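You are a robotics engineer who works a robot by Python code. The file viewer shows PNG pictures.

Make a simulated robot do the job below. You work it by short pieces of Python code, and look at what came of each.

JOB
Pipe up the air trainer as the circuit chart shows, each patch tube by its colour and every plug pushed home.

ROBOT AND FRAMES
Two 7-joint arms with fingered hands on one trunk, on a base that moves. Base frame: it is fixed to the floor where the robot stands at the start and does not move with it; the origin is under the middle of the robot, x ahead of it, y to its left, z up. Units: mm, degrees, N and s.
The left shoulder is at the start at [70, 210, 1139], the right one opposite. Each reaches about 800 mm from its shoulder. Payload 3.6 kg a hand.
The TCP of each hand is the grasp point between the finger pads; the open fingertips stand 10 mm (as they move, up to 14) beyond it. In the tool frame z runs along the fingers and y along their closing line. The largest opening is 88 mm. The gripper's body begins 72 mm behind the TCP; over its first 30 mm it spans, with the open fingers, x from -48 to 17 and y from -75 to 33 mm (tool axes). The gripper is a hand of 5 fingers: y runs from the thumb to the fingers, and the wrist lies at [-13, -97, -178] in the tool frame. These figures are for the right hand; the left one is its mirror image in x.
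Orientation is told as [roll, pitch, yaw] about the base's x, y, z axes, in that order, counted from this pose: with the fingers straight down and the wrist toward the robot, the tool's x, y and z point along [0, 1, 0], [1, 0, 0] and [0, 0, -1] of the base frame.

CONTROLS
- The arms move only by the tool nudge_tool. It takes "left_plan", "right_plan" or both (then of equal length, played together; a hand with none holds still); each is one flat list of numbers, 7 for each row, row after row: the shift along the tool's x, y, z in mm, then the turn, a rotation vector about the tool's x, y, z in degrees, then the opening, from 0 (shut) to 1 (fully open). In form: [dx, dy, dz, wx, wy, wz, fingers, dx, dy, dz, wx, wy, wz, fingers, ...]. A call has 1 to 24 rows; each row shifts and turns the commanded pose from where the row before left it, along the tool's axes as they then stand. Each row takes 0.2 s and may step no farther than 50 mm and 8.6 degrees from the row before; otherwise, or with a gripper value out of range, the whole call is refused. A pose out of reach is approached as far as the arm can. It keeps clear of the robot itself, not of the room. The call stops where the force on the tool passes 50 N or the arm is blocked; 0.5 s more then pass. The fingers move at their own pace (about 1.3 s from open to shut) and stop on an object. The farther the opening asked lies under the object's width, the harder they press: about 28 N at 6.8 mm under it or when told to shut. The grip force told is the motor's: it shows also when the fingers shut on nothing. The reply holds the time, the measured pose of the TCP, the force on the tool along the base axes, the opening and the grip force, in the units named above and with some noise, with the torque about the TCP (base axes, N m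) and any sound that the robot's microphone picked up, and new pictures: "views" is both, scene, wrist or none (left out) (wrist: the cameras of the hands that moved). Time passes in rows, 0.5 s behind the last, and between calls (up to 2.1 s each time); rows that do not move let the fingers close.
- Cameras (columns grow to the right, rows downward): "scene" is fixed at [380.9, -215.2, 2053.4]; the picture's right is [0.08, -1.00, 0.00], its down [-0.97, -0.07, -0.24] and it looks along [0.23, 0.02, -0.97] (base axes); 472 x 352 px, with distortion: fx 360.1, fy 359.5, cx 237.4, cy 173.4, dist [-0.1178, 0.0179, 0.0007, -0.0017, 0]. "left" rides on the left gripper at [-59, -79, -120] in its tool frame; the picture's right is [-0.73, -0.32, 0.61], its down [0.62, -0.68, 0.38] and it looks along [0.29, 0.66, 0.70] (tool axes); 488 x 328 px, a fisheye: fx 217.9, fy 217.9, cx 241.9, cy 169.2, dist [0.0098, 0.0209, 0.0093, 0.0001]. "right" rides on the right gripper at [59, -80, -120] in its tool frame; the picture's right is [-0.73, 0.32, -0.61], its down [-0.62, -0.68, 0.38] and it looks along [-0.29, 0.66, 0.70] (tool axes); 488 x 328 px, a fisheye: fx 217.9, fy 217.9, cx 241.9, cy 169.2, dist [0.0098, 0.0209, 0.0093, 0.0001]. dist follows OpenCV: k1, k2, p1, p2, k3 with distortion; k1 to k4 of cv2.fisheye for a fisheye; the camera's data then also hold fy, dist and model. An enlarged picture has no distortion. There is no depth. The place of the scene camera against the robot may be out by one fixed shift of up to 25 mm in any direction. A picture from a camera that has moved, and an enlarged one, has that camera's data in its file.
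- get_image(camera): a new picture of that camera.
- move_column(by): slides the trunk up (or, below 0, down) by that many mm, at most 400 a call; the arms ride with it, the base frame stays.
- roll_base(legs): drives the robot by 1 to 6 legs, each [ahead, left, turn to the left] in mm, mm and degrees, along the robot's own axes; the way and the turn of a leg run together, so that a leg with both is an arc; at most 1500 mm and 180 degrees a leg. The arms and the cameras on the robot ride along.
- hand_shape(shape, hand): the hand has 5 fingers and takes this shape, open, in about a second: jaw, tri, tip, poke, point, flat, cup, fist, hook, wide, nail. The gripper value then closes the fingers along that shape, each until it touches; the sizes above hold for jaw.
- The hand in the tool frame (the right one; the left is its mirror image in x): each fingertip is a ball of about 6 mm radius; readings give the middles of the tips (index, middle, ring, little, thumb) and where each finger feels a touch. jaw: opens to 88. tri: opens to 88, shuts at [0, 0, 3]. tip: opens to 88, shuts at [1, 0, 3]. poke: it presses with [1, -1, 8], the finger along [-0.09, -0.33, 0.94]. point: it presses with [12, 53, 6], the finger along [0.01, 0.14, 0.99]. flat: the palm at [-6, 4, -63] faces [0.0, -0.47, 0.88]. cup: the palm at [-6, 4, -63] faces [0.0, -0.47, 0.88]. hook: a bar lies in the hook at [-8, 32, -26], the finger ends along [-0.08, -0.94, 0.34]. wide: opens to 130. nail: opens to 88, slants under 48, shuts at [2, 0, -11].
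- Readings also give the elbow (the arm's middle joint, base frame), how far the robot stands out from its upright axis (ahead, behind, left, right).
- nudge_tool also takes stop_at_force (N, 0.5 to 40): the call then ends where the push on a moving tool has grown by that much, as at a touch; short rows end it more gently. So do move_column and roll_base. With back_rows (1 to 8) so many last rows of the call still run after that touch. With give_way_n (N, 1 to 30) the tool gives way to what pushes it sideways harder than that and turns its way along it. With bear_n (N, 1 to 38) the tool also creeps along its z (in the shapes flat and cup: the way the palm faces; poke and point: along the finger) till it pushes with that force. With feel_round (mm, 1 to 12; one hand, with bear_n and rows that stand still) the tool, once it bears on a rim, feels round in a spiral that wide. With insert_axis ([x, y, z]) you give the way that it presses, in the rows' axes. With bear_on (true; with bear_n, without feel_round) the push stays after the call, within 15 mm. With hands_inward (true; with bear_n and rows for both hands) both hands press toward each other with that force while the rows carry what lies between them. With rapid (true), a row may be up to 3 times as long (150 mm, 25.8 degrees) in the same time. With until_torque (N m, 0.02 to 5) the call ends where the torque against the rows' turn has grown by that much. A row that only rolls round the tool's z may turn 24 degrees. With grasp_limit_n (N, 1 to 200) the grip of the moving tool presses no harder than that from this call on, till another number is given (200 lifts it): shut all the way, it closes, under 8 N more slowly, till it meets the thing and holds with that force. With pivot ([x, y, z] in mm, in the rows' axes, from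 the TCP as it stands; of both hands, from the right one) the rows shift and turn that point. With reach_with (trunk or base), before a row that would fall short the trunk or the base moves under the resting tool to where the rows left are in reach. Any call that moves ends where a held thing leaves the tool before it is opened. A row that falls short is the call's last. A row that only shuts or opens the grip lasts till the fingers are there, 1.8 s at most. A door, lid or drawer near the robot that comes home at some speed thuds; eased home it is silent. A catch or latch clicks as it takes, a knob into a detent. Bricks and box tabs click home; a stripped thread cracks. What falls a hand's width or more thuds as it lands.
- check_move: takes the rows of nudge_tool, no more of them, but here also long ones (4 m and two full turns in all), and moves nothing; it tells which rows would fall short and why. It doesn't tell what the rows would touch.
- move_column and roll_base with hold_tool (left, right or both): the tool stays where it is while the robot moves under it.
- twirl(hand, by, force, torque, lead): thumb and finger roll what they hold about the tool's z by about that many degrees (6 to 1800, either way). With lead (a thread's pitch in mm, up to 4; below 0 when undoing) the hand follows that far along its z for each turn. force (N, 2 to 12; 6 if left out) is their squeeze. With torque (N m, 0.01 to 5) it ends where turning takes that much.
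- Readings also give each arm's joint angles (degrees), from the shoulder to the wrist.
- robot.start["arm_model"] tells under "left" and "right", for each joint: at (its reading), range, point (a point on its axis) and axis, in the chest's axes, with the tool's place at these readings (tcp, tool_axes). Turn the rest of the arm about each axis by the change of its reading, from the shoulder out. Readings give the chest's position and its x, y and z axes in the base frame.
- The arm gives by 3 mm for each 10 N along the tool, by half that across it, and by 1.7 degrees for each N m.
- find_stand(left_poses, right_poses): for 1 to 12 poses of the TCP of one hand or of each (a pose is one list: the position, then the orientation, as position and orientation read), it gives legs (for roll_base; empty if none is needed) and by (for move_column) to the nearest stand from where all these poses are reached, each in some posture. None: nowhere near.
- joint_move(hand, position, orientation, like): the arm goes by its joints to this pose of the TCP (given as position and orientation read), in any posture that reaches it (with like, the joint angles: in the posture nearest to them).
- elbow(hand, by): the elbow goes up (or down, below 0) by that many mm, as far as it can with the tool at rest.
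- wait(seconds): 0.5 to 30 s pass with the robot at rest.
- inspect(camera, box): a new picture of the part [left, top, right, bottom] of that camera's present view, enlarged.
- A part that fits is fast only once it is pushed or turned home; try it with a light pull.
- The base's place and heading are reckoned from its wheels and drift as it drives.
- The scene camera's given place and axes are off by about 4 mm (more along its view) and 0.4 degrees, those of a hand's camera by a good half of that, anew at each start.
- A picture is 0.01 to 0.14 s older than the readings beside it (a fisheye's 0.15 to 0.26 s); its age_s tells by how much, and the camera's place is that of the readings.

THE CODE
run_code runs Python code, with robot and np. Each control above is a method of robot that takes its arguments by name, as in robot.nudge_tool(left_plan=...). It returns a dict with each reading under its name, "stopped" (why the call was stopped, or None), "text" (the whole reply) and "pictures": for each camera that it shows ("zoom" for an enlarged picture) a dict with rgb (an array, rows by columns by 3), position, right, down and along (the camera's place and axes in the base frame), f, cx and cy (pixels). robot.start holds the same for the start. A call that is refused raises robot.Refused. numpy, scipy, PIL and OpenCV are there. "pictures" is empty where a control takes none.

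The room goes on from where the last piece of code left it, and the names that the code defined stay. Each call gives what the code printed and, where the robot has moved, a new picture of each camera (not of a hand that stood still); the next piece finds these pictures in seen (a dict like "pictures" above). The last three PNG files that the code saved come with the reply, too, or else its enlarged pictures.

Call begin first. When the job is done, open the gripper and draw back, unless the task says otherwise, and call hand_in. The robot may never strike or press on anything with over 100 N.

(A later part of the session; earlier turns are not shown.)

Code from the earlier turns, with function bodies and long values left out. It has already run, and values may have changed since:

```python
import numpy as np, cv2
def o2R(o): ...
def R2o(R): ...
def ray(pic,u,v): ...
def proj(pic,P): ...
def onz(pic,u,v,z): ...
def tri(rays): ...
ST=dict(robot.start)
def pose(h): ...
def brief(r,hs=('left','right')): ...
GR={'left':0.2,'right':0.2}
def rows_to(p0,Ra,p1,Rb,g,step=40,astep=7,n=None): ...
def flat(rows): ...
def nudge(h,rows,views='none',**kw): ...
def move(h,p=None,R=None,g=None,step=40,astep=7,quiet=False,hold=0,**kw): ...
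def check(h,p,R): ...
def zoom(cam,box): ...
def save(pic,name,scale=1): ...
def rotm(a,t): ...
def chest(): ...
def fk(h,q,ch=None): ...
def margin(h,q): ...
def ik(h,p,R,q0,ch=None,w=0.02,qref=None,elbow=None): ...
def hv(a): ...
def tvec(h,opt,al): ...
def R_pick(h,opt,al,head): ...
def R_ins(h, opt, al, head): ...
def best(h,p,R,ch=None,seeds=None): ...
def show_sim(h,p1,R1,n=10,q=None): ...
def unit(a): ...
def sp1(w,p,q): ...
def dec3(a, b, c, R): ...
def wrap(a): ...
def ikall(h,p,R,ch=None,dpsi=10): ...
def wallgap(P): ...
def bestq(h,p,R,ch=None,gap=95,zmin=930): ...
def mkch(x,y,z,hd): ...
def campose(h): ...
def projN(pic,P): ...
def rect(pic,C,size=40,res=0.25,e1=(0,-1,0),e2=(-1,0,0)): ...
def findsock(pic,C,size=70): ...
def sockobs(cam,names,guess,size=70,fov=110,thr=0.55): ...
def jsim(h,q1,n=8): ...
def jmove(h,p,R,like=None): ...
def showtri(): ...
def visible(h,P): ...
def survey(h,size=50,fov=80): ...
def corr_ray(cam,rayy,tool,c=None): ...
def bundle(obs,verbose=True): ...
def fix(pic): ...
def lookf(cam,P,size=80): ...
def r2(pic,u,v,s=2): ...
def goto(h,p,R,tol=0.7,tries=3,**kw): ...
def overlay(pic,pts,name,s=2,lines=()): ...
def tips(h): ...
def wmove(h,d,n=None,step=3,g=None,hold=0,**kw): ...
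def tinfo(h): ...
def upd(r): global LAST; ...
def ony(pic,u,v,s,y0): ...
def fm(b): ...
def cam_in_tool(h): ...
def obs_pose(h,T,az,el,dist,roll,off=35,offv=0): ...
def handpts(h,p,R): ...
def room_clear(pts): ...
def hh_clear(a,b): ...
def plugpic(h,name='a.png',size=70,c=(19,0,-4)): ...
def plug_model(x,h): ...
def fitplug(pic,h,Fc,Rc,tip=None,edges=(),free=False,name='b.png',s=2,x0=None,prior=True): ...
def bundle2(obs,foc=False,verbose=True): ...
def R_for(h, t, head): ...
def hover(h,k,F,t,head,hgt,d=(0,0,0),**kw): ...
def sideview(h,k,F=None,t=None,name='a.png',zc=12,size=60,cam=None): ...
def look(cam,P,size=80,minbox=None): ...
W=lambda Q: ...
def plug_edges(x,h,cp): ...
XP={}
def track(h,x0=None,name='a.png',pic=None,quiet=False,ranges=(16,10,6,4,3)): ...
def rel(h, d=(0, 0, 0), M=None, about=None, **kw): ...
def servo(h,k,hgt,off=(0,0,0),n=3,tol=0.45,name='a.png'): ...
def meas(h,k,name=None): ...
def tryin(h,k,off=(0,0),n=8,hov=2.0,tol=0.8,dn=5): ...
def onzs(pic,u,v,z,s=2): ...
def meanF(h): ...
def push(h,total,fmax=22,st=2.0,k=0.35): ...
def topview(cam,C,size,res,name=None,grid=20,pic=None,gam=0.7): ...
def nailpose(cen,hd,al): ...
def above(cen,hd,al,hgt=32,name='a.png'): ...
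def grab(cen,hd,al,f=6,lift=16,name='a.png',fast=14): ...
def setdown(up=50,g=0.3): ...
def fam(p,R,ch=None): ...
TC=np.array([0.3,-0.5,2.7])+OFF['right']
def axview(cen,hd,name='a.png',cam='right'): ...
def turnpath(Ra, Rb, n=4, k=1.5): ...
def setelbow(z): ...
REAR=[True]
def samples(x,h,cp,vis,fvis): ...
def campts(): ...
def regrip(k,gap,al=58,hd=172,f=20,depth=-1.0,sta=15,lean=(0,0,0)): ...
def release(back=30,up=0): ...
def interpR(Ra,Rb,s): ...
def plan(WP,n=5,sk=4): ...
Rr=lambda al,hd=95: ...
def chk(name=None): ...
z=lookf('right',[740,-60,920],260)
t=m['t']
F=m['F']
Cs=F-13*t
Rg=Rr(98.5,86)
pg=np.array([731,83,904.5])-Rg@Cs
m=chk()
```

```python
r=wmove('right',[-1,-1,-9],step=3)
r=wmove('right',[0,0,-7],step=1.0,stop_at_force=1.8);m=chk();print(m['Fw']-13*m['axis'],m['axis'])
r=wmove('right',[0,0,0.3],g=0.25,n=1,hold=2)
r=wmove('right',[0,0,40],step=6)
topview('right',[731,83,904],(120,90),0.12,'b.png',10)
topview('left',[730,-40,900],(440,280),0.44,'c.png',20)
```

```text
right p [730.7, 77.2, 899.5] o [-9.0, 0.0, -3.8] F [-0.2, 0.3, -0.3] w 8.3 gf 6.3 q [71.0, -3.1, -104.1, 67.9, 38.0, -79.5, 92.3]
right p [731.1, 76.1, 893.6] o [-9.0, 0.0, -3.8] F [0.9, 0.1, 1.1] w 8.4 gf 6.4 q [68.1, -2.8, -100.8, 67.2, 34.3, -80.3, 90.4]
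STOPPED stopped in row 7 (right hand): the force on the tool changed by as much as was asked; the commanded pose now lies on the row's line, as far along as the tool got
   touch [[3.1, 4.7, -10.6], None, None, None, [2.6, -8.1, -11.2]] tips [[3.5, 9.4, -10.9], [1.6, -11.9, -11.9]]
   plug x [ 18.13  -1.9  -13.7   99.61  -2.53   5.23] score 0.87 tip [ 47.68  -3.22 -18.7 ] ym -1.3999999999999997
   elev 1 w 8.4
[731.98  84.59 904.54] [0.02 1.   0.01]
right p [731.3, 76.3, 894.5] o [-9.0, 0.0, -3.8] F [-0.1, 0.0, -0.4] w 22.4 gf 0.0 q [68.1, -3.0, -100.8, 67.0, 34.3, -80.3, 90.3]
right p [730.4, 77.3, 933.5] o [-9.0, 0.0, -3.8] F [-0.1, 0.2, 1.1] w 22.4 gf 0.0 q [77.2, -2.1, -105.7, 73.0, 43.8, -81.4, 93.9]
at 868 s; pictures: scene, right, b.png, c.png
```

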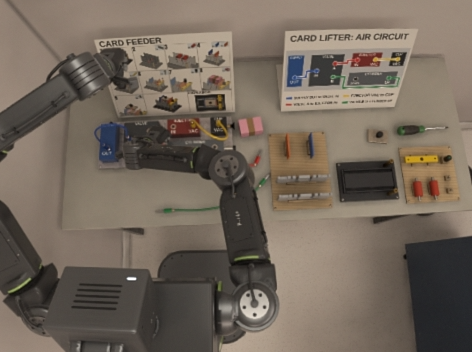

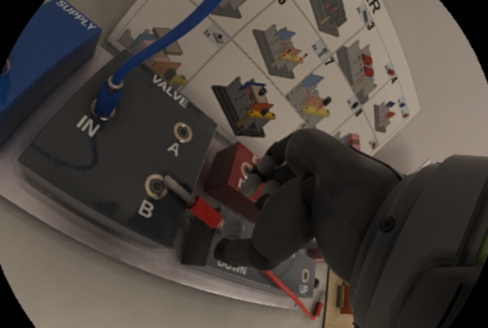

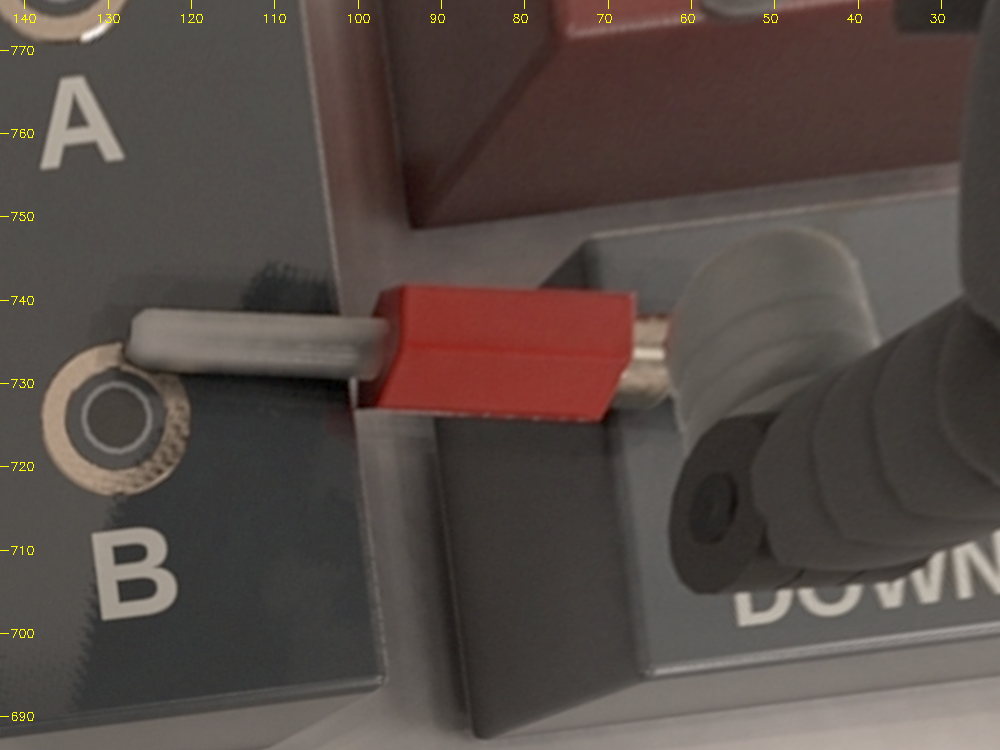

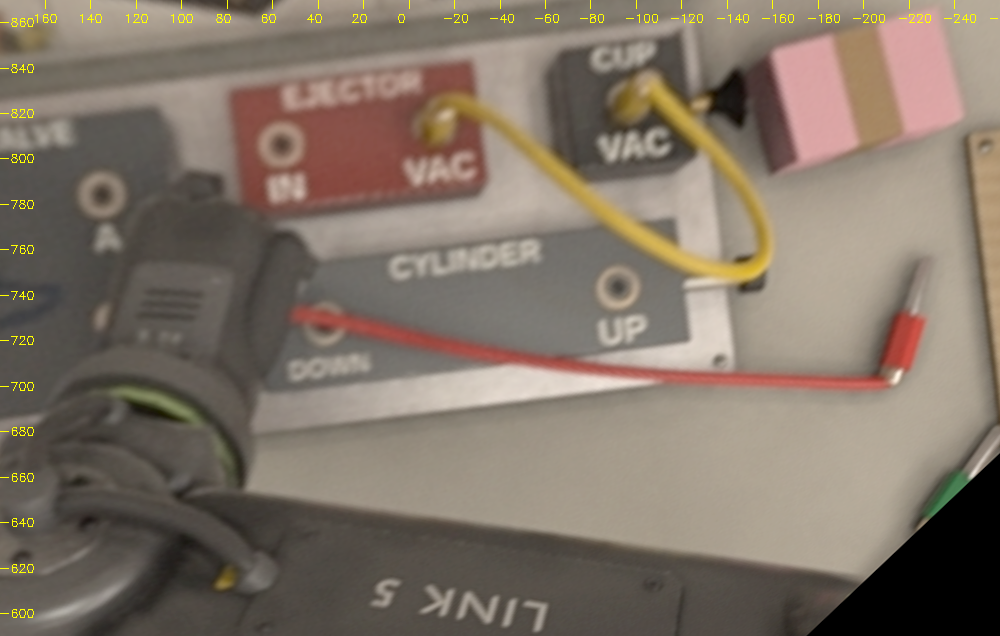

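```python
import linecache
ks=[k for k in linecache.cache if k.startswith('code')]
ks.sort(key=lambda s:int(s[4:]) if s[4:].isdigit() else 0)
print(ks)
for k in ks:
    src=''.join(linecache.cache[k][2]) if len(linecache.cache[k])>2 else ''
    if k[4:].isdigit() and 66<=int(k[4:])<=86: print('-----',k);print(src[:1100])
```

```text
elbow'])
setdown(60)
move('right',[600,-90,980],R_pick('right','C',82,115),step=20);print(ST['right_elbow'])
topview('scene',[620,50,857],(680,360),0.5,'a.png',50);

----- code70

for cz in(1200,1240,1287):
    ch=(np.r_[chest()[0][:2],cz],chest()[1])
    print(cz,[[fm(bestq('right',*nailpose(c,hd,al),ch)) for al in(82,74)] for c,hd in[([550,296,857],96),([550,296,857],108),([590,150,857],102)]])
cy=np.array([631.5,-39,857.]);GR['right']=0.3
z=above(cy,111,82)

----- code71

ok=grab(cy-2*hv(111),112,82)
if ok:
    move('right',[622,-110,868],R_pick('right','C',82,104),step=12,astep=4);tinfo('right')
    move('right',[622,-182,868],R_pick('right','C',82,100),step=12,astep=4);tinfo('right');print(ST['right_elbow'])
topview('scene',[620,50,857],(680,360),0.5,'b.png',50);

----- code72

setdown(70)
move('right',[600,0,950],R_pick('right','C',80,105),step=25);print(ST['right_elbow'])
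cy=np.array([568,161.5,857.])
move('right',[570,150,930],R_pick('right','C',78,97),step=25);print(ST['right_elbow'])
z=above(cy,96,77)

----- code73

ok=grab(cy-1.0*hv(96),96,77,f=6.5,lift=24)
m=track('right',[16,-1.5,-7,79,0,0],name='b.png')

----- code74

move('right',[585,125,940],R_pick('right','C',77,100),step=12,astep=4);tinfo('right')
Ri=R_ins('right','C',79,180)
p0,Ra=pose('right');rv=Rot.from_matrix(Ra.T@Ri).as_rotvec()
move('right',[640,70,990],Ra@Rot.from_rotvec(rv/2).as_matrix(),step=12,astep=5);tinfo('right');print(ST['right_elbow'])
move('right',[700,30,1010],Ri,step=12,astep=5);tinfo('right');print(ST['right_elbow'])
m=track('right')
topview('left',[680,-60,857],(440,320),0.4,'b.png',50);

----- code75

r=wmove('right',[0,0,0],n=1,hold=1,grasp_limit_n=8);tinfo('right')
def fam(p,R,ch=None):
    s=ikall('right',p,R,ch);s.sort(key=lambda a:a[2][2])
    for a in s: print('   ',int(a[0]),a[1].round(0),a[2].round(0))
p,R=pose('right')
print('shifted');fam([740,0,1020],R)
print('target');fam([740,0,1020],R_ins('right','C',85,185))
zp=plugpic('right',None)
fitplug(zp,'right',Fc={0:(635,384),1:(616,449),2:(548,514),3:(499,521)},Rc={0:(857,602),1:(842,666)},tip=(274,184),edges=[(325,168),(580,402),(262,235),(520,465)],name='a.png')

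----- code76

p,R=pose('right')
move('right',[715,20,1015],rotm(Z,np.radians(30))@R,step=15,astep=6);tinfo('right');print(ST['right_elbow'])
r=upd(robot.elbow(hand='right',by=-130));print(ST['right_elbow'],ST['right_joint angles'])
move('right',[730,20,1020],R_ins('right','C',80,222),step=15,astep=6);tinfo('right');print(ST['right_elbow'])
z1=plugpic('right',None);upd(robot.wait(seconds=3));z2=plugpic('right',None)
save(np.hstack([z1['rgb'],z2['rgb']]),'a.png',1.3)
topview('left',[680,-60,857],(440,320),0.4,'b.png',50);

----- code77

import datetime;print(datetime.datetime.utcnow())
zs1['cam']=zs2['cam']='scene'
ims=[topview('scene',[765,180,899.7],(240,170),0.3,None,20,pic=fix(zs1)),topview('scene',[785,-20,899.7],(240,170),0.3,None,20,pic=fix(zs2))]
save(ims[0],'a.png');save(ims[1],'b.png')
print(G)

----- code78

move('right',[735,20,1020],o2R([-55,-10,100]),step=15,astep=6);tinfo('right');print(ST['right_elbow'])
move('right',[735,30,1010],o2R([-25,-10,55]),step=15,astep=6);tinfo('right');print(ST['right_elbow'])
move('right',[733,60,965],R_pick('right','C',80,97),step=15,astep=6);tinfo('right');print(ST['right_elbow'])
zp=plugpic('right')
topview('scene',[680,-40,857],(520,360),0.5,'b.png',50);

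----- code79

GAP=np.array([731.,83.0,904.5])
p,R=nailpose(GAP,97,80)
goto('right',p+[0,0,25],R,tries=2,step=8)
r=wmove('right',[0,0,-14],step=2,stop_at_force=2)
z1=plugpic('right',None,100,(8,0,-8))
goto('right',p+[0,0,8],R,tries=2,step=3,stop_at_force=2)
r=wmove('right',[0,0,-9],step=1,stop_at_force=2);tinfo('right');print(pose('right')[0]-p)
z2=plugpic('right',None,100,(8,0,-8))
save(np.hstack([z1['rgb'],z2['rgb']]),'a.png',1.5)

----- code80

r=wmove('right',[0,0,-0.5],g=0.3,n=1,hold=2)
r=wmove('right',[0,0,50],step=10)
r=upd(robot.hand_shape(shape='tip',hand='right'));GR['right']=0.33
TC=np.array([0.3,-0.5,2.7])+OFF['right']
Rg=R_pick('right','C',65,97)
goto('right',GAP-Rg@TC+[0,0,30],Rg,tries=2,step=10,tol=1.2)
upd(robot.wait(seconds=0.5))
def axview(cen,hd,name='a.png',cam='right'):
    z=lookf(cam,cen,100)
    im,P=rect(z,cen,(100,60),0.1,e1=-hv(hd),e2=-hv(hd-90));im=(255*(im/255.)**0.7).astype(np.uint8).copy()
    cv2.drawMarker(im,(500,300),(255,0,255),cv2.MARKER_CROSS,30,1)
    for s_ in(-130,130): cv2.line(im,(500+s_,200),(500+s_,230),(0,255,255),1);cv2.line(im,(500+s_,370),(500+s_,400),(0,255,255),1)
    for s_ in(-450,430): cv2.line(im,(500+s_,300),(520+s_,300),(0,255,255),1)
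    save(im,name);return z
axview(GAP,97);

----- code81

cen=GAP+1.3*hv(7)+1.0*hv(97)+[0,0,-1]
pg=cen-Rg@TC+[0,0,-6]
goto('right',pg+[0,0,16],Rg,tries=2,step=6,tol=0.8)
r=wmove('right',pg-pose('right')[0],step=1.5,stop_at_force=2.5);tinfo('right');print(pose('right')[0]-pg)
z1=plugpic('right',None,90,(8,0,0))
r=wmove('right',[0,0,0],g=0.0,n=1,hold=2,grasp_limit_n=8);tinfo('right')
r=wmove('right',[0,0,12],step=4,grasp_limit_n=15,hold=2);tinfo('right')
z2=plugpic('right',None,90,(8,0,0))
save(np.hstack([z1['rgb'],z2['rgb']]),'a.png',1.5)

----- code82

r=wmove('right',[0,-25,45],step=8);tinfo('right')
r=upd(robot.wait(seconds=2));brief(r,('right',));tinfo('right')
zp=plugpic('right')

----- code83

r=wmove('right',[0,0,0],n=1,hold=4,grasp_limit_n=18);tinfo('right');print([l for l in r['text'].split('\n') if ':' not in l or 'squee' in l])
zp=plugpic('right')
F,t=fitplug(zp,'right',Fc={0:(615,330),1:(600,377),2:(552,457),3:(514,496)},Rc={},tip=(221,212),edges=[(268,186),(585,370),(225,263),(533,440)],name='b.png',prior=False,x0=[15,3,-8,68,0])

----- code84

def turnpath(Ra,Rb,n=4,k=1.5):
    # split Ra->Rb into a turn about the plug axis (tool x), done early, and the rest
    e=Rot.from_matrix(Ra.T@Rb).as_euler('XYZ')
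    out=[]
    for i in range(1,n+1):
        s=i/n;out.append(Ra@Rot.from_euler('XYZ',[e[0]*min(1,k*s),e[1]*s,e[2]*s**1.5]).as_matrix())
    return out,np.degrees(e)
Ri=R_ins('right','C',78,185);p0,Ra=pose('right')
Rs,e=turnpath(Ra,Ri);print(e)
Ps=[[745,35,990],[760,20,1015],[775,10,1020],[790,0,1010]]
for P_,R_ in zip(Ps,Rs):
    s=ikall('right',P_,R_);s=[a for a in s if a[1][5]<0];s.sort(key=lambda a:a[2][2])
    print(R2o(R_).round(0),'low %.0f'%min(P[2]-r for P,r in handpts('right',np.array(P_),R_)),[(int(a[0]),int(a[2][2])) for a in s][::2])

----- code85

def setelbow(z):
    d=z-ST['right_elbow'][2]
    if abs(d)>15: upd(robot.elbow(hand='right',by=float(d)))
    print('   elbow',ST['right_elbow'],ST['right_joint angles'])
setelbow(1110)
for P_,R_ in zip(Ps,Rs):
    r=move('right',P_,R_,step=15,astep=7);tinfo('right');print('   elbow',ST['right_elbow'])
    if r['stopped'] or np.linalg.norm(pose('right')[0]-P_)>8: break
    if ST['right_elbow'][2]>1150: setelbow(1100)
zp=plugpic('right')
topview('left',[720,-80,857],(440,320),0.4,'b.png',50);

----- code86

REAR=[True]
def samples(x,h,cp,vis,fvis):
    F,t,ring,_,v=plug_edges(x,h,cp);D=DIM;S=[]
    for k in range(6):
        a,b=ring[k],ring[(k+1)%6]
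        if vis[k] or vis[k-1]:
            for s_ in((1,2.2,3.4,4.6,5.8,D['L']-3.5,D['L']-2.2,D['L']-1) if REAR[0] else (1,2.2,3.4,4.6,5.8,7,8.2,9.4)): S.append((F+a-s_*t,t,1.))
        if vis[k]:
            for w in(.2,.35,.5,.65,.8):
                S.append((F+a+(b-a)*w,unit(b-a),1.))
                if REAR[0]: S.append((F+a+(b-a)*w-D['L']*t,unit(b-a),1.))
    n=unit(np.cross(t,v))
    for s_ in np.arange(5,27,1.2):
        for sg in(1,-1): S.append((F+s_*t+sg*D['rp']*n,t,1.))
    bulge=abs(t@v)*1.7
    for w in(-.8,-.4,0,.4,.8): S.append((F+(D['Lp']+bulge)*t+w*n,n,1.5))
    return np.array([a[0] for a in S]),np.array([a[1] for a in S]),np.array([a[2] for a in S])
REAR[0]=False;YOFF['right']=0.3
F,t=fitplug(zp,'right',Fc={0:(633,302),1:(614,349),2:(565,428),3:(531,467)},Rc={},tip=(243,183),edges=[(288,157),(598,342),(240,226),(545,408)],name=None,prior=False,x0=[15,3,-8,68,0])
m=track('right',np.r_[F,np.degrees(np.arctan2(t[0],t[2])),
at 868 s; pictures: none, as the robot has not moved
```

```python
r=move('right',[728,70,960],Rr(85,90),step=10,astep=4)
r=upd(robot.hand_shape(shape='tip',hand='right'));GR['right']=0.33
Rg=R_pick('right','C',65,91)
cen=np.array([733.3,83,903.7])
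goto('right',cen-Rg@TC+[0,0,30],Rg,tries=2,step=10,tol=1.2)
upd(robot.wait(seconds=0.5))
axview(cen,88,'a.png');
```

```text
right p [730.5, 68.4, 960.3] o [5.2, -0.2, 0.0] F [-0.5, 0.1, 0.0] w 22.4 gf 0.0 q [80.8, 9.7, -105.3, 88.7, 41.3, -71.0, 101.7]
   err [ 2.5 -1.6  0.3] ang 0.28
right p [735.0, 79.8, 937.8] o [24.9, 0.1, 0.9] F [0.7, -0.2, 0.1] w 29.6 gf 0.0 q [72.6, 17.7, -102.2, 90.3, 28.7, -52.5, 111.6]
   err [ 1.44 -0.04  0.39] elbow [574.1, -276.2, 1188.7] gap 748
at 873 s; pictures: scene, right, a.png
```

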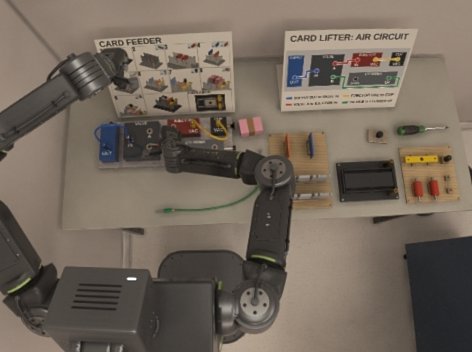

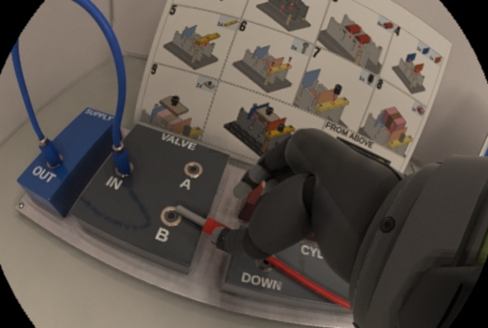

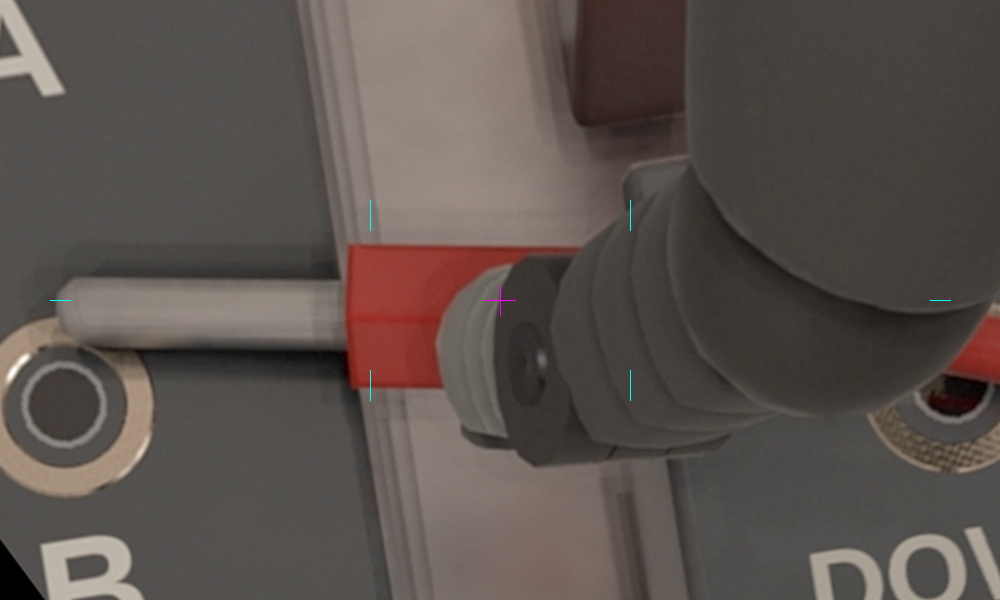

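```python
cen=np.array([732.5,84.3,903.5])
pg=cen-Rg@TC+[0,0,-6]
goto('right',pg+[0,0,16],Rg,tries=2,step=6,tol=0.8)
r=wmove('right',pg-pose('right')[0],step=1.5,stop_at_force=2.5);tinfo('right');print(pose('right')[0]-pg)
z1=plugpic('right',None,90,(8,0,0))
if pose('right')[0][2]-pg[2]<3:
    r=wmove('right',[0,0,0],g=0.0,n=1,hold=2,grasp_limit_n=8);tinfo('right')
    r=wmove('right',[0,0,12],step=4,grasp_limit_n=15,hold=2);tinfo('right')
z2=plugpic('right',None,90,(8,0,0))
save(np.hstack([z1['rgb'],z2['rgb']]),'a.png',1.5)
```

```text
right p [733.1, 79.9, 915.4] o [25.0, -0.3, 0.9] F [0.9, 0.3, -0.3] w 29.6 gf 0.0 q [69.7, 17.0, -102.4, 88.0, 25.3, -51.1, 112.4]
   err [ 0.34 -1.24 -1.81] elbow [568.2, -273.0, 1172.7] gap 744
right p [732.9, 80.4, 901.3] o [25.0, -0.3, 0.9] F [-0.4, 0.2, -0.3] w 29.6 gf 0.1 q [68.5, 16.0, -103.4, 85.7, 23.8, -49.5, 113.5]
   touch None tips [[0.0, 19.4, 2.7], [-0.3, -21.3, 1.6]]
[ 0.14 -0.74  0.09]
right p [732.8, 80.3, 901.2] o [25.0, -0.3, 0.9] F [-0.6, -0.3, 0.2] w 6.5 gf 5.3 q [68.5, 16.0, -103.4, 85.6, 23.8, -49.5, 113.5]
   touch [[2.8, 6.3, -2.0], None, None, None, [0.7, -4.1, -3.3]] tips [[0.4, 7.5, 3.2], [-0.2, -6.8, 2.1]]
right p [733.6, 81.8, 913.6] o [25.0, -0.3, 0.9] F [-0.4, -0.8, -0.6] w 6.0 gf 6.6 q [69.5, 16.4, -102.8, 87.2, 25.0, -50.7, 112.8]
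   touch [[0.5, 12.8, -19.3], None, None, None, None] tips [[1.7, 3.9, 1.5], [0.3, -3.9, 1.4]]
at 881 s; pictures: scene, right, a.png
```

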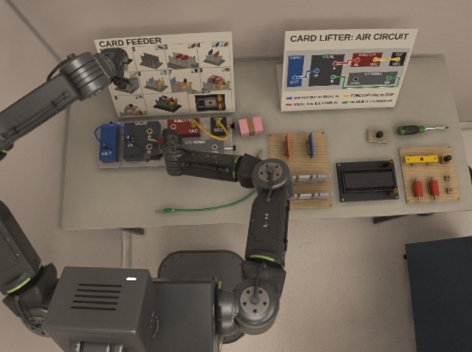

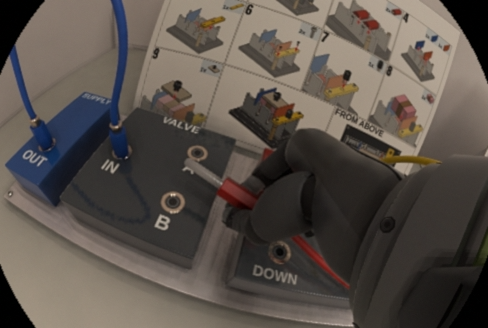

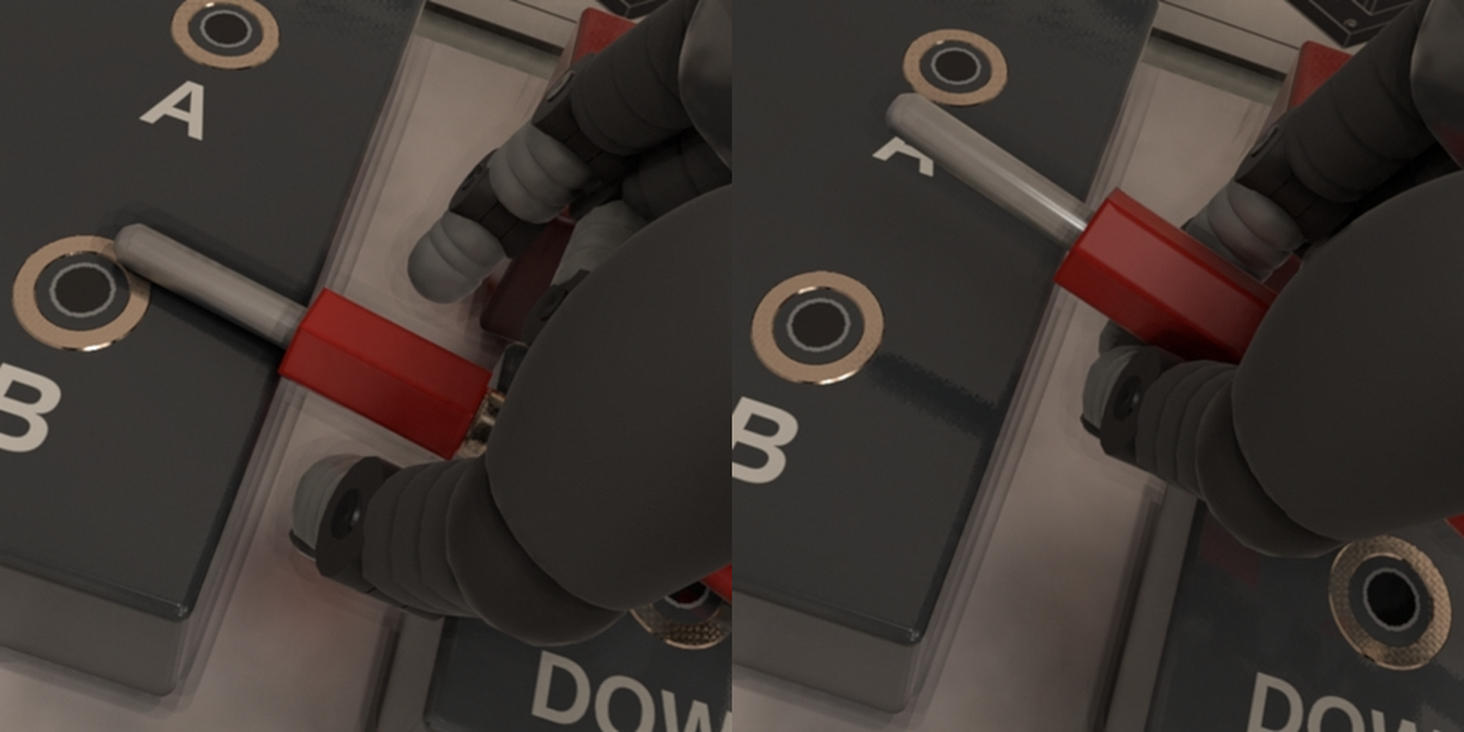

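```python
r=wmove('right',[-10,0,30],step=8);tinfo('right')
r=wmove('right',[0,0,0],n=1,hold=4,grasp_limit_n=18);tinfo('right')
r=upd(robot.wait(seconds=1));brief(r,('right',));tinfo('right')
REAR[0]=False
zp=plugpic('right','b.png')
m=track('right',[18.6,5.2,-11.5,76,1,-36],name='a.png',pic=zp)
```

```text
right p [723.9, 80.8, 944.1] o [25.0, -0.3, 0.8] F [0.5, -0.4, -0.3] w 5.9 gf 6.6 q [73.0, 18.3, -102.3, 93.7, 27.5, -54.9, 113.3]
   touch [[1.7, 12.2, -20.1], None, None, None, None] tips [[1.7, 3.9, 1.5], [0.3, -3.9, 1.4]]
right p [724.0, 80.8, 944.2] o [25.0, -0.3, 0.9] F [0.1, -0.4, 0.5] w 5.4 gf 7.9 q [73.0, 18.3, -102.3, 93.7, 27.6, -54.9, 113.3]
   touch [[0.5, 11.4, -19.2], None, None, None, None] tips [[1.7, 3.9, 1.5], [0.3, -3.9, 1.4]]
right p [724.0, 80.8, 944.2] o [25.0, -0.3, 0.9] F [-0.7, -0.2, -1.3] w 5.4 gf 7.6 q [73.0, 18.3, -102.3, 93.7, 27.6, -54.9, 113.3]
   touch [[0.9, 11.8, -18.6], None, None, None, None] tips [[1.7, 3.9, 1.5], [0.3, -3.9, 1.4]]
   plug x [19.27  7.86 -6.28 87.99  0.12 -8.9 ] score 0.63 tip [49.25  7.92 -5.23] ym None
at 884 s; pictures: scene, right, b.png, a.png
```

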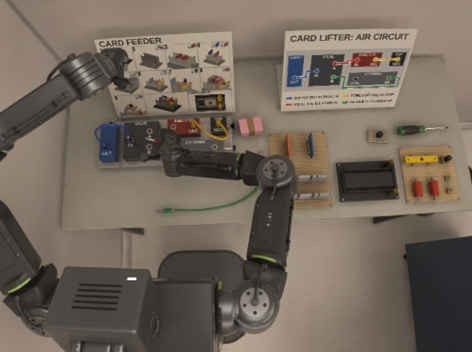

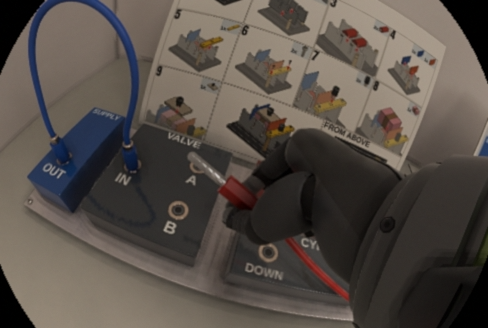

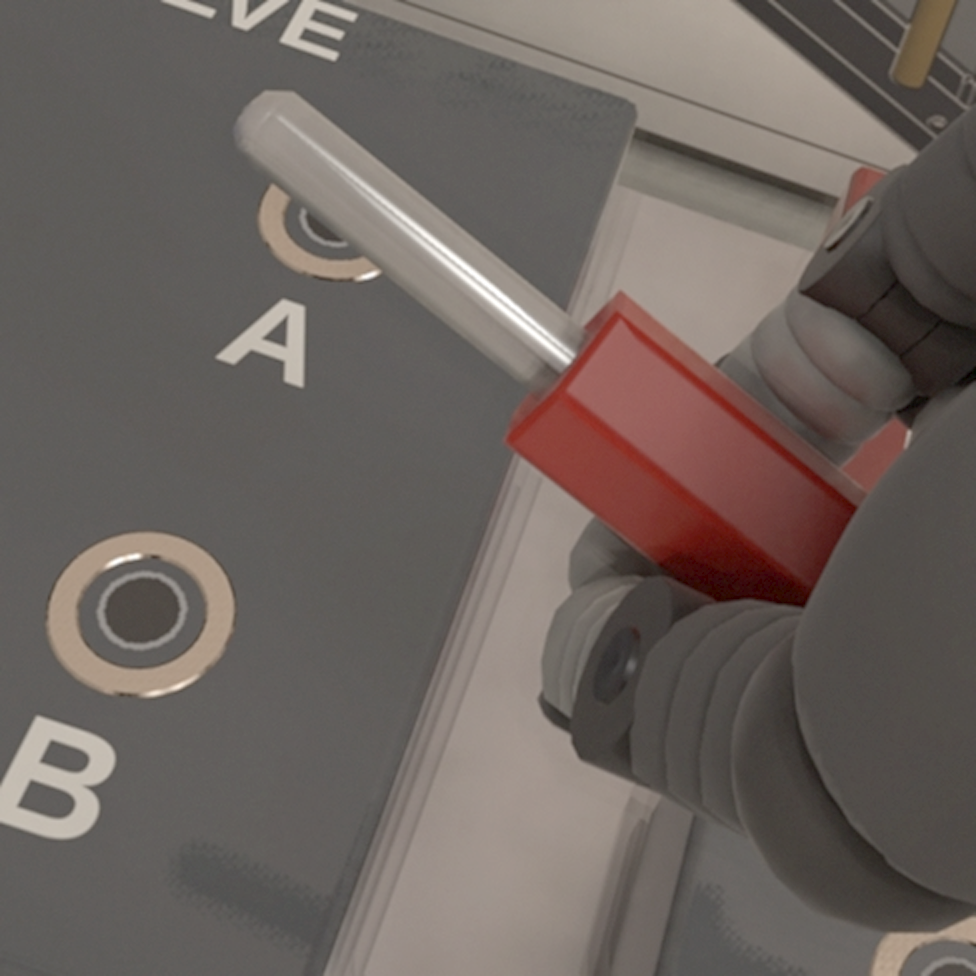

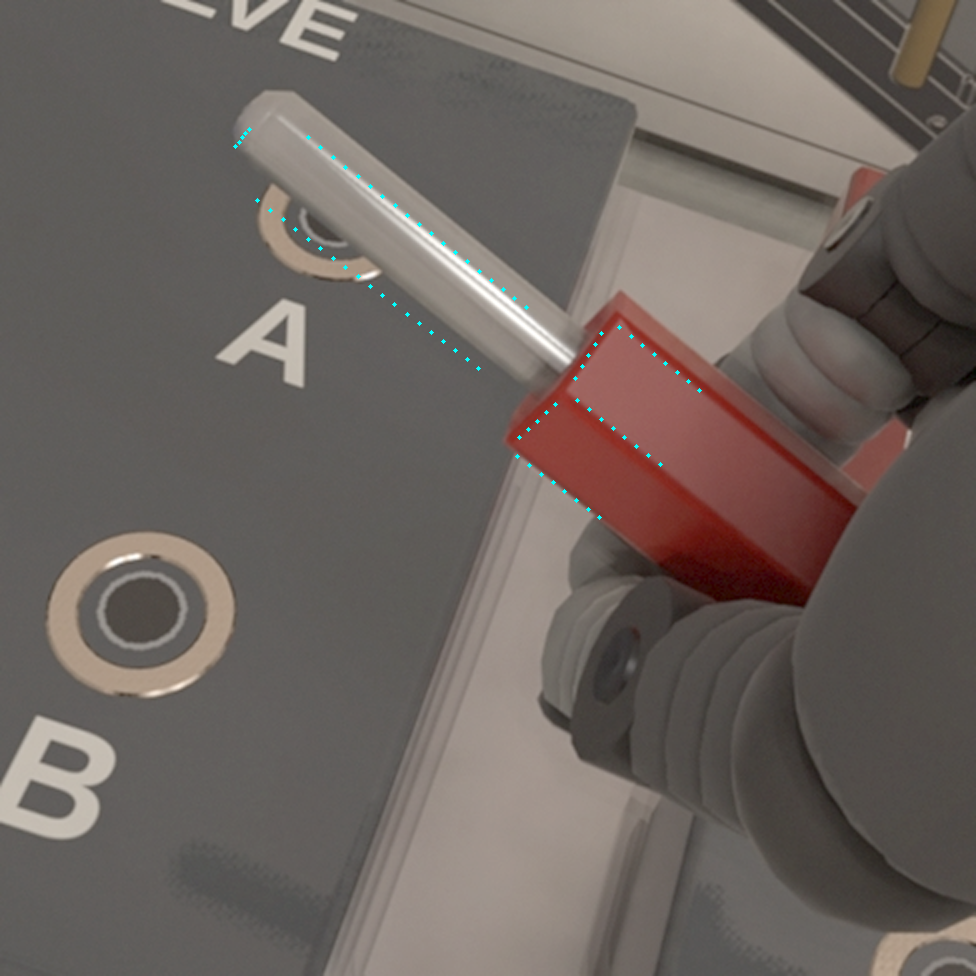

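```python
F,t=fitplug(zp,'right',Fc={0:(622,291),1:(617,316),2:(566,388),3:(507,438)},Rc={},tip=(248,104),edges=[(300,95),(580,325),(243,150),(535,385)],name='b.png',prior=False,x0=[16,4,-13,80,0])
print(F,t)
best=None
for ro in(-45,-35,-25,-15,0,10):
    m=track('right',np.r_[F,np.degrees(np.arctan2(t[0],t[2])),np.degrees(np.arcsin(t[1])),ro],name=None,pic=zp,ranges=(6,4,3))
    if best is None or m['score']>best[0]: best=(m['score'],XP['right'].copy())
m=track('right',best[1],name='a.png',pic=zp,ranges=(4,3));print(m['axis'])
```

```text
x [ 21.26   4.23 -13.52  84.92   4.32 -20.15] sd [0.18 0.49 0.63 0.99 0.76 1.04] rms 1.45
tip [ 51.05   6.48 -10.87] t [0.99 0.08 0.09]
[ 21.26   4.23 -13.52] [0.99 0.08 0.09]
   plug x [ 21.1    4.08 -13.32  85.66   3.7  -24.83] score 0.93 tip [ 50.95   6.02 -11.05] ym None
   plug x [ 21.24   4.63 -12.63  83.46   5.5  -24.82] score 0.85 tip [50.9   7.51 -9.23] ym None
   plug x [ 21.1    4.08 -13.32  85.66   3.7  -24.83] score 0.93 tip [ 50.95   6.02 -11.05] ym None
   plug x [ 21.57   2.26 -15.78  82.33   6.05 -18.33] score 0.93 tip [ 51.13   5.42 -11.8 ] ym None
   plug x [ 21.08   4.24 -13.14  85.96   3.43  34.62] score 0.91 tip [ 50.95   6.03 -11.03] ym None
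   plug x [ 21.11   4.02 -13.41  85.61   3.7   35.09] score 0.89 tip [ 50.96   5.96 -11.12] ym None
   plug x [ 21.54   2.33 -15.68  82.46   5.94 -18.52] score 0.89 tip [ 51.13   5.43 -11.76] ym None
[0.09 0.95 0.3 ]
at 884 s; pictures: b.png, a.png
```

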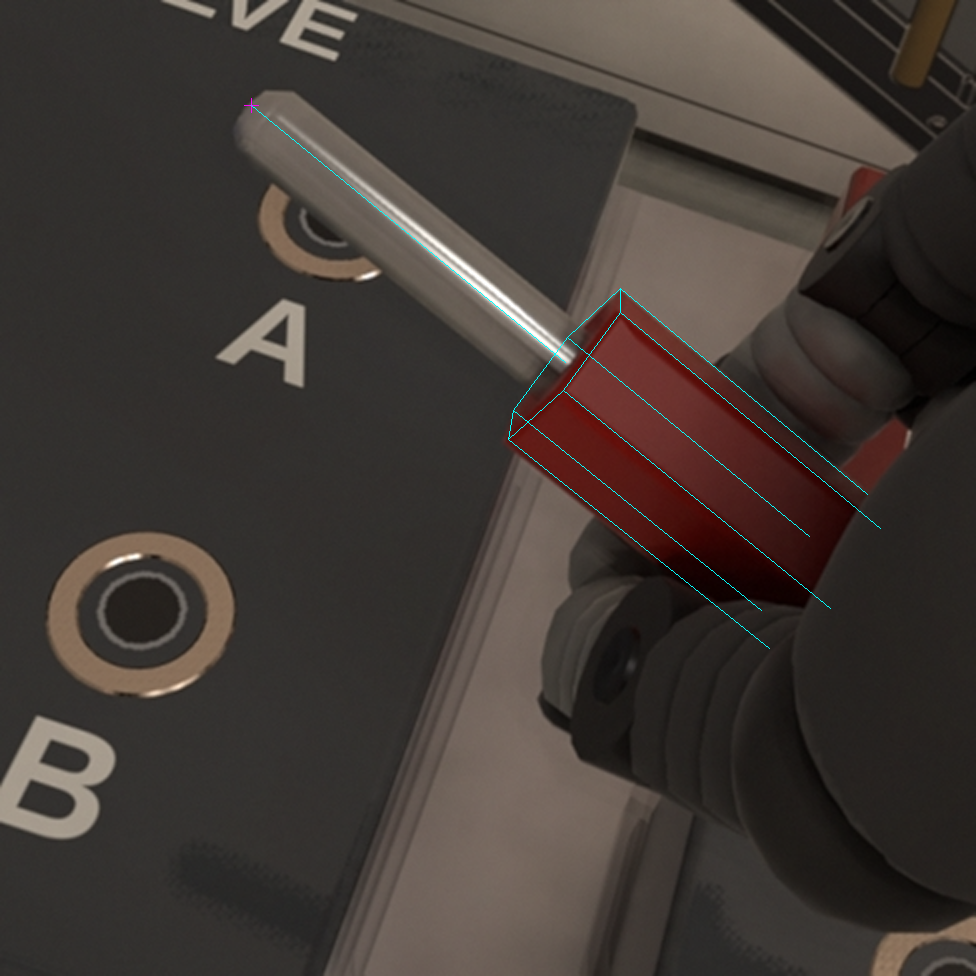

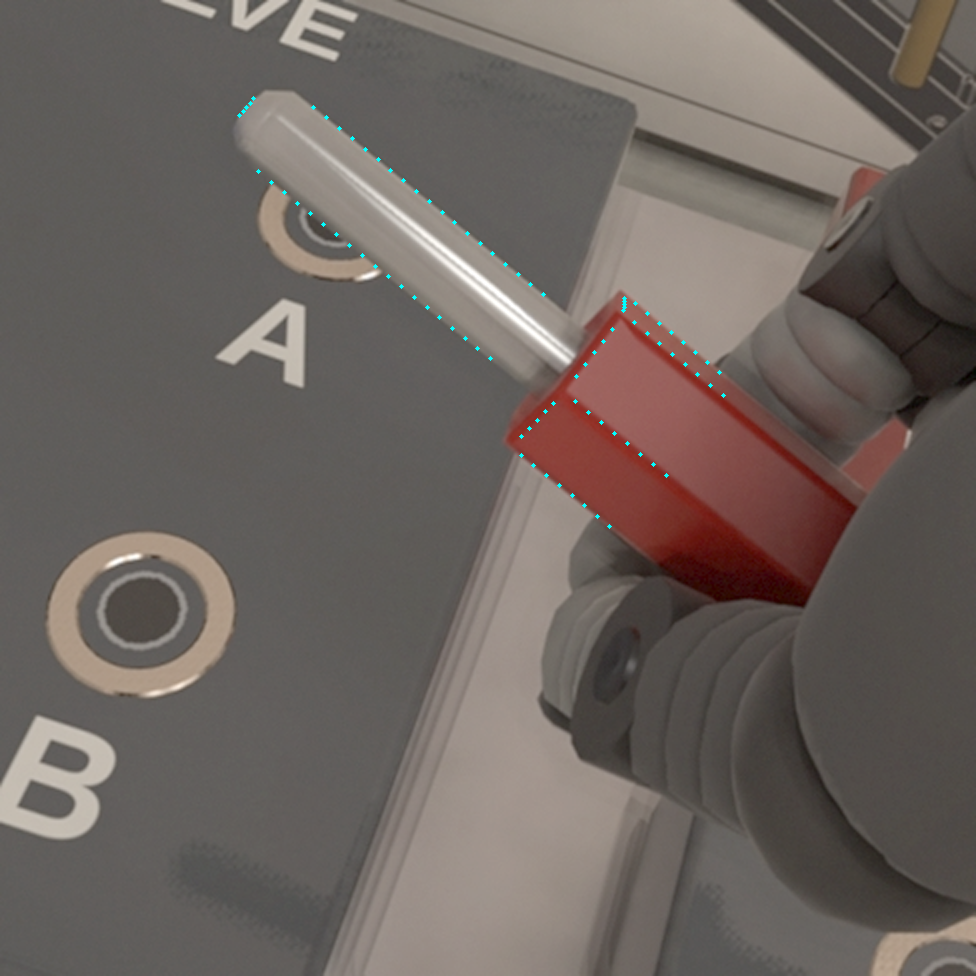

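```python
p0,Ra=pose('right')
Ri=R_ins('right','C',80,172)
Rs,e=turnpath(Ra,Ri);print(e)
for Ps in ([[690,115,985],[700,140,1010],[720,145,1015],[750,140,1010]],[[720,110,985],[730,130,1015],[745,135,1020],[765,135,1010]]):
  for P_,R_ in zip(Ps,Rs):
    P_=np.array(P_,float)
    s=ikall('right',P_,R_);s=[a for a in s if a[1][5]<0];s.sort(key=lambda a:a[2][2])
    print(P_,R2o(R_).round(0),'axis',R_@m['t'],'cam',(P_+R_@np.array([63,-84,-128.])).round(0),[(int(a[0]),int(a[2][2])) for a in s][::2])
```

```text
[ -84.27  -12.33 -113.62]
[690. 115. 985.] [ 18. -34.   2.] axis [-0.04  0.98  0.2 ] cam [ 541.  132. 1055.] [(14, 988), (8, 991), (2, 1001), (11, 1026), (3, 1074)]
[ 700.  140. 1010.] [-28. -60.  38.] axis [-0.07  0.98 -0.2 ] cam [538. 160. 980.] [(13, 991), (17, 993), (20, 1000), (14, 1027), (2, 1067)]
[ 720.  145. 1015.] [-79. -40.  78.] axis [ 0.09  0.71 -0.7 ] cam [576. 134. 933.] [(11, 995), (6, 998), (1, 1005), (23, 1025), (13, 1060), (1, 1104)]
[ 750.  140. 1010.] [-80.   0.  82.] axis [-0.03  0.11 -0.99] cam [603.  76. 970.] [(8, 1003), (3, 1007), (22, 1021), (27, 1055), (22, 1102), (16, 1156), (12, 1211), (9, 1261)]
[720. 110. 985.] [ 18. -34.   2.] axis [-0.04  0.98  0.2 ] cam [ 571.  127. 1055.] [(13, 992), (7, 996), (0, 1005), (15, 1031), (8, 1078), (3, 1135), (1, 1197), (1, 1256), (4, 1304)]
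[ 730.  130. 1015.] [-28. -60.  38.] axis [-0.07  0.98 -0.2 ] cam [568. 150. 985.] [(13, 994), (17, 997), (21, 1005), (18, 1032), (6, 1073)]
[ 745.  135. 1020.] [-79. -40.  78.] axis [ 0.09  0.71 -0.7 ] cam [601. 124. 938.] [(11, 999), (6, 1001), (1, 1007), (24, 1030), (16, 1066), (5, 1109)]
[ 765.  135. 1010.] [-80.   0.  82.] axis [-0.03  0.11 -0.99] cam [618.  71. 970.] [(8, 1006), (3, 1010), (22, 1024), (27, 1057), (25, 1103), (19, 1157), (14, 1211), (11, 1259)]
at 884 s; pictures: none, as the robot has not moved
```

```python
Ps=[[700,115,985],[712,138,1012],[730,145,1018],[755,140,1010]]
r=move('right',[710,95,965],None,step=8)
setelbow(1030)
for P_,R_ in zip(Ps,Rs):
    r=move('right',P_,R_,step=10,astep=4);print('   elbow',ST['right_elbow'])
    if r['stopped'] or np.linalg.norm(pose('right')[0]-P_)>8: break
    m=chk()
    if ST['right_elbow'][2]>1065: setelbow(1030)
m=track('right',name='a.png');print(m['axis'])
topview('left',[710,20,880],(520,320),0.52,'c.png',20)
topview('scene',[710,20,880],(520,320),0.52,'b.png',20)
```

```text
right p [709.3, 95.6, 965.3] o [25.0, -0.3, 0.8] F [0.3, 0.3, 0.5] w 5.4 gf 8.6 q [74.2, 16.9, -100.8, 96.8, 28.8, -59.5, 113.9]
   err [-0.7  0.6  0.3] ang 0.1
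   elbow [465.3, -232.1, 1034.2] [32.8, 5.9, -50.0, 96.5, 8.2, -73.8, 67.7]
right p [699.6, 115.2, 984.9] o [17.7, -33.8, 1.8] F [-0.7, -0.1, -0.4] w 1.9 gf 7.8 q [29.3, 6.4, -66.0, 99.3, -33.7, -67.0, 80.9]
   err [-0.4  0.2 -0.1] ang 0.17
   elbow [446.1, -234.0, 1021.4]
   touch [[2.6, 8.9, -17.3], None, None, None, [0.4, -6.2, -19.6]] tips [[1.4, 4.2, 3.1], [0.0, -4.0, 1.0]]
   plug x [ 20.83   1.95 -16.21  90.27   1.76 -13.9 ] score 0.85 tip [ 50.82   2.87 -16.36] ym 1.6500000000000001
   elev 16 w 1.9
right p [713.3, 137.6, 1012.5] o [-27.0, -59.6, 37.3] F [-0.3, 0.2, 0.2] w 1.9 gf 8.3 q [36.1, 3.2, -80.4, 85.7, -64.1, -68.1, 80.7]
   err [ 1.3 -0.4  0.5] ang 0.46
   elbow [466.5, -210.6, 1039.3]
   touch [[2.4, 8.9, -18.3], None, None, None, [-1.3, -5.8, -18.4]] tips [[1.4, 4.2, 3.1], [0.0, -4.0, 1.0]]
   plug x [ 19.54   3.59 -14.18  90.6    7.61   8.18] score 0.34 tip [ 49.27   7.56 -14.49] ym 1.8500000000000003
   elev -6 w 1.9
right p [728.8, 144.3, 1017.2] o [-78.7, -39.7, 77.8] F [-0.5, 0.4, -1.0] w 2.3 gf 8.4 q [42.8, 2.1, -88.2, 77.9, -68.2, -65.6, 56.4]
   err [-1.2 -0.7 -0.8] ang 0.24
   elbow [490.9, -204.2, 1060.9]
   touch [[3.6, 9.5, -19.6], None, None, None, [-1.8, -6.3, -17.5]] tips [[1.4, 4.2, 3.1], [0.0, -4.0, 1.0]]
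   plug x [ 19.73   3.07 -12.99 105.79   4.83  41.3 ] score 0.51 tip [ 48.49   5.6  -21.13] ym 1.9000000000000001
   elev -39 w 2.3
right p [754.2, 138.5, 1010.1] o [-80.1, 0.1, 82.0] F [0.1, -0.7, -0.9] w 2.3 gf 8.0 q [53.9, 6.0, -90.3, 86.0, -30.2, -57.9, 8.2]
   err [-0.8 -1.5  0.1] ang 0.14
   elbow [532.3, -217.9, 1101.1]
   touch [[2.8, 9.8, -19.1], None, None, None, [-1.9, -7.3, -17.3]] tips [[1.4, 4.2, 3.1], [0.0, -4.0, 1.0]]
   plug x [ 21.13   1.14 -16.33 116.56  -2.11  46.61] score 0.40 tip [ 47.94   0.03 -29.73] ym 1.5500000000000005
   elev -53 w 2.3
   elbow [456.2, -202.2, 1031.9] [32.4, 0.8, -63.7, 85.6, -39.3, -44.8, -15.9]
   plug x [ 22.6   -0.03 -15.68 118.4   -6.69  52.45] score 0.42 tip [ 48.81  -3.52 -29.85] ym 1.5000000000000002
[-0.63 -0.03 -0.78]
at 899 s; pictures: scene, right, a.png, c.png, b.png
```

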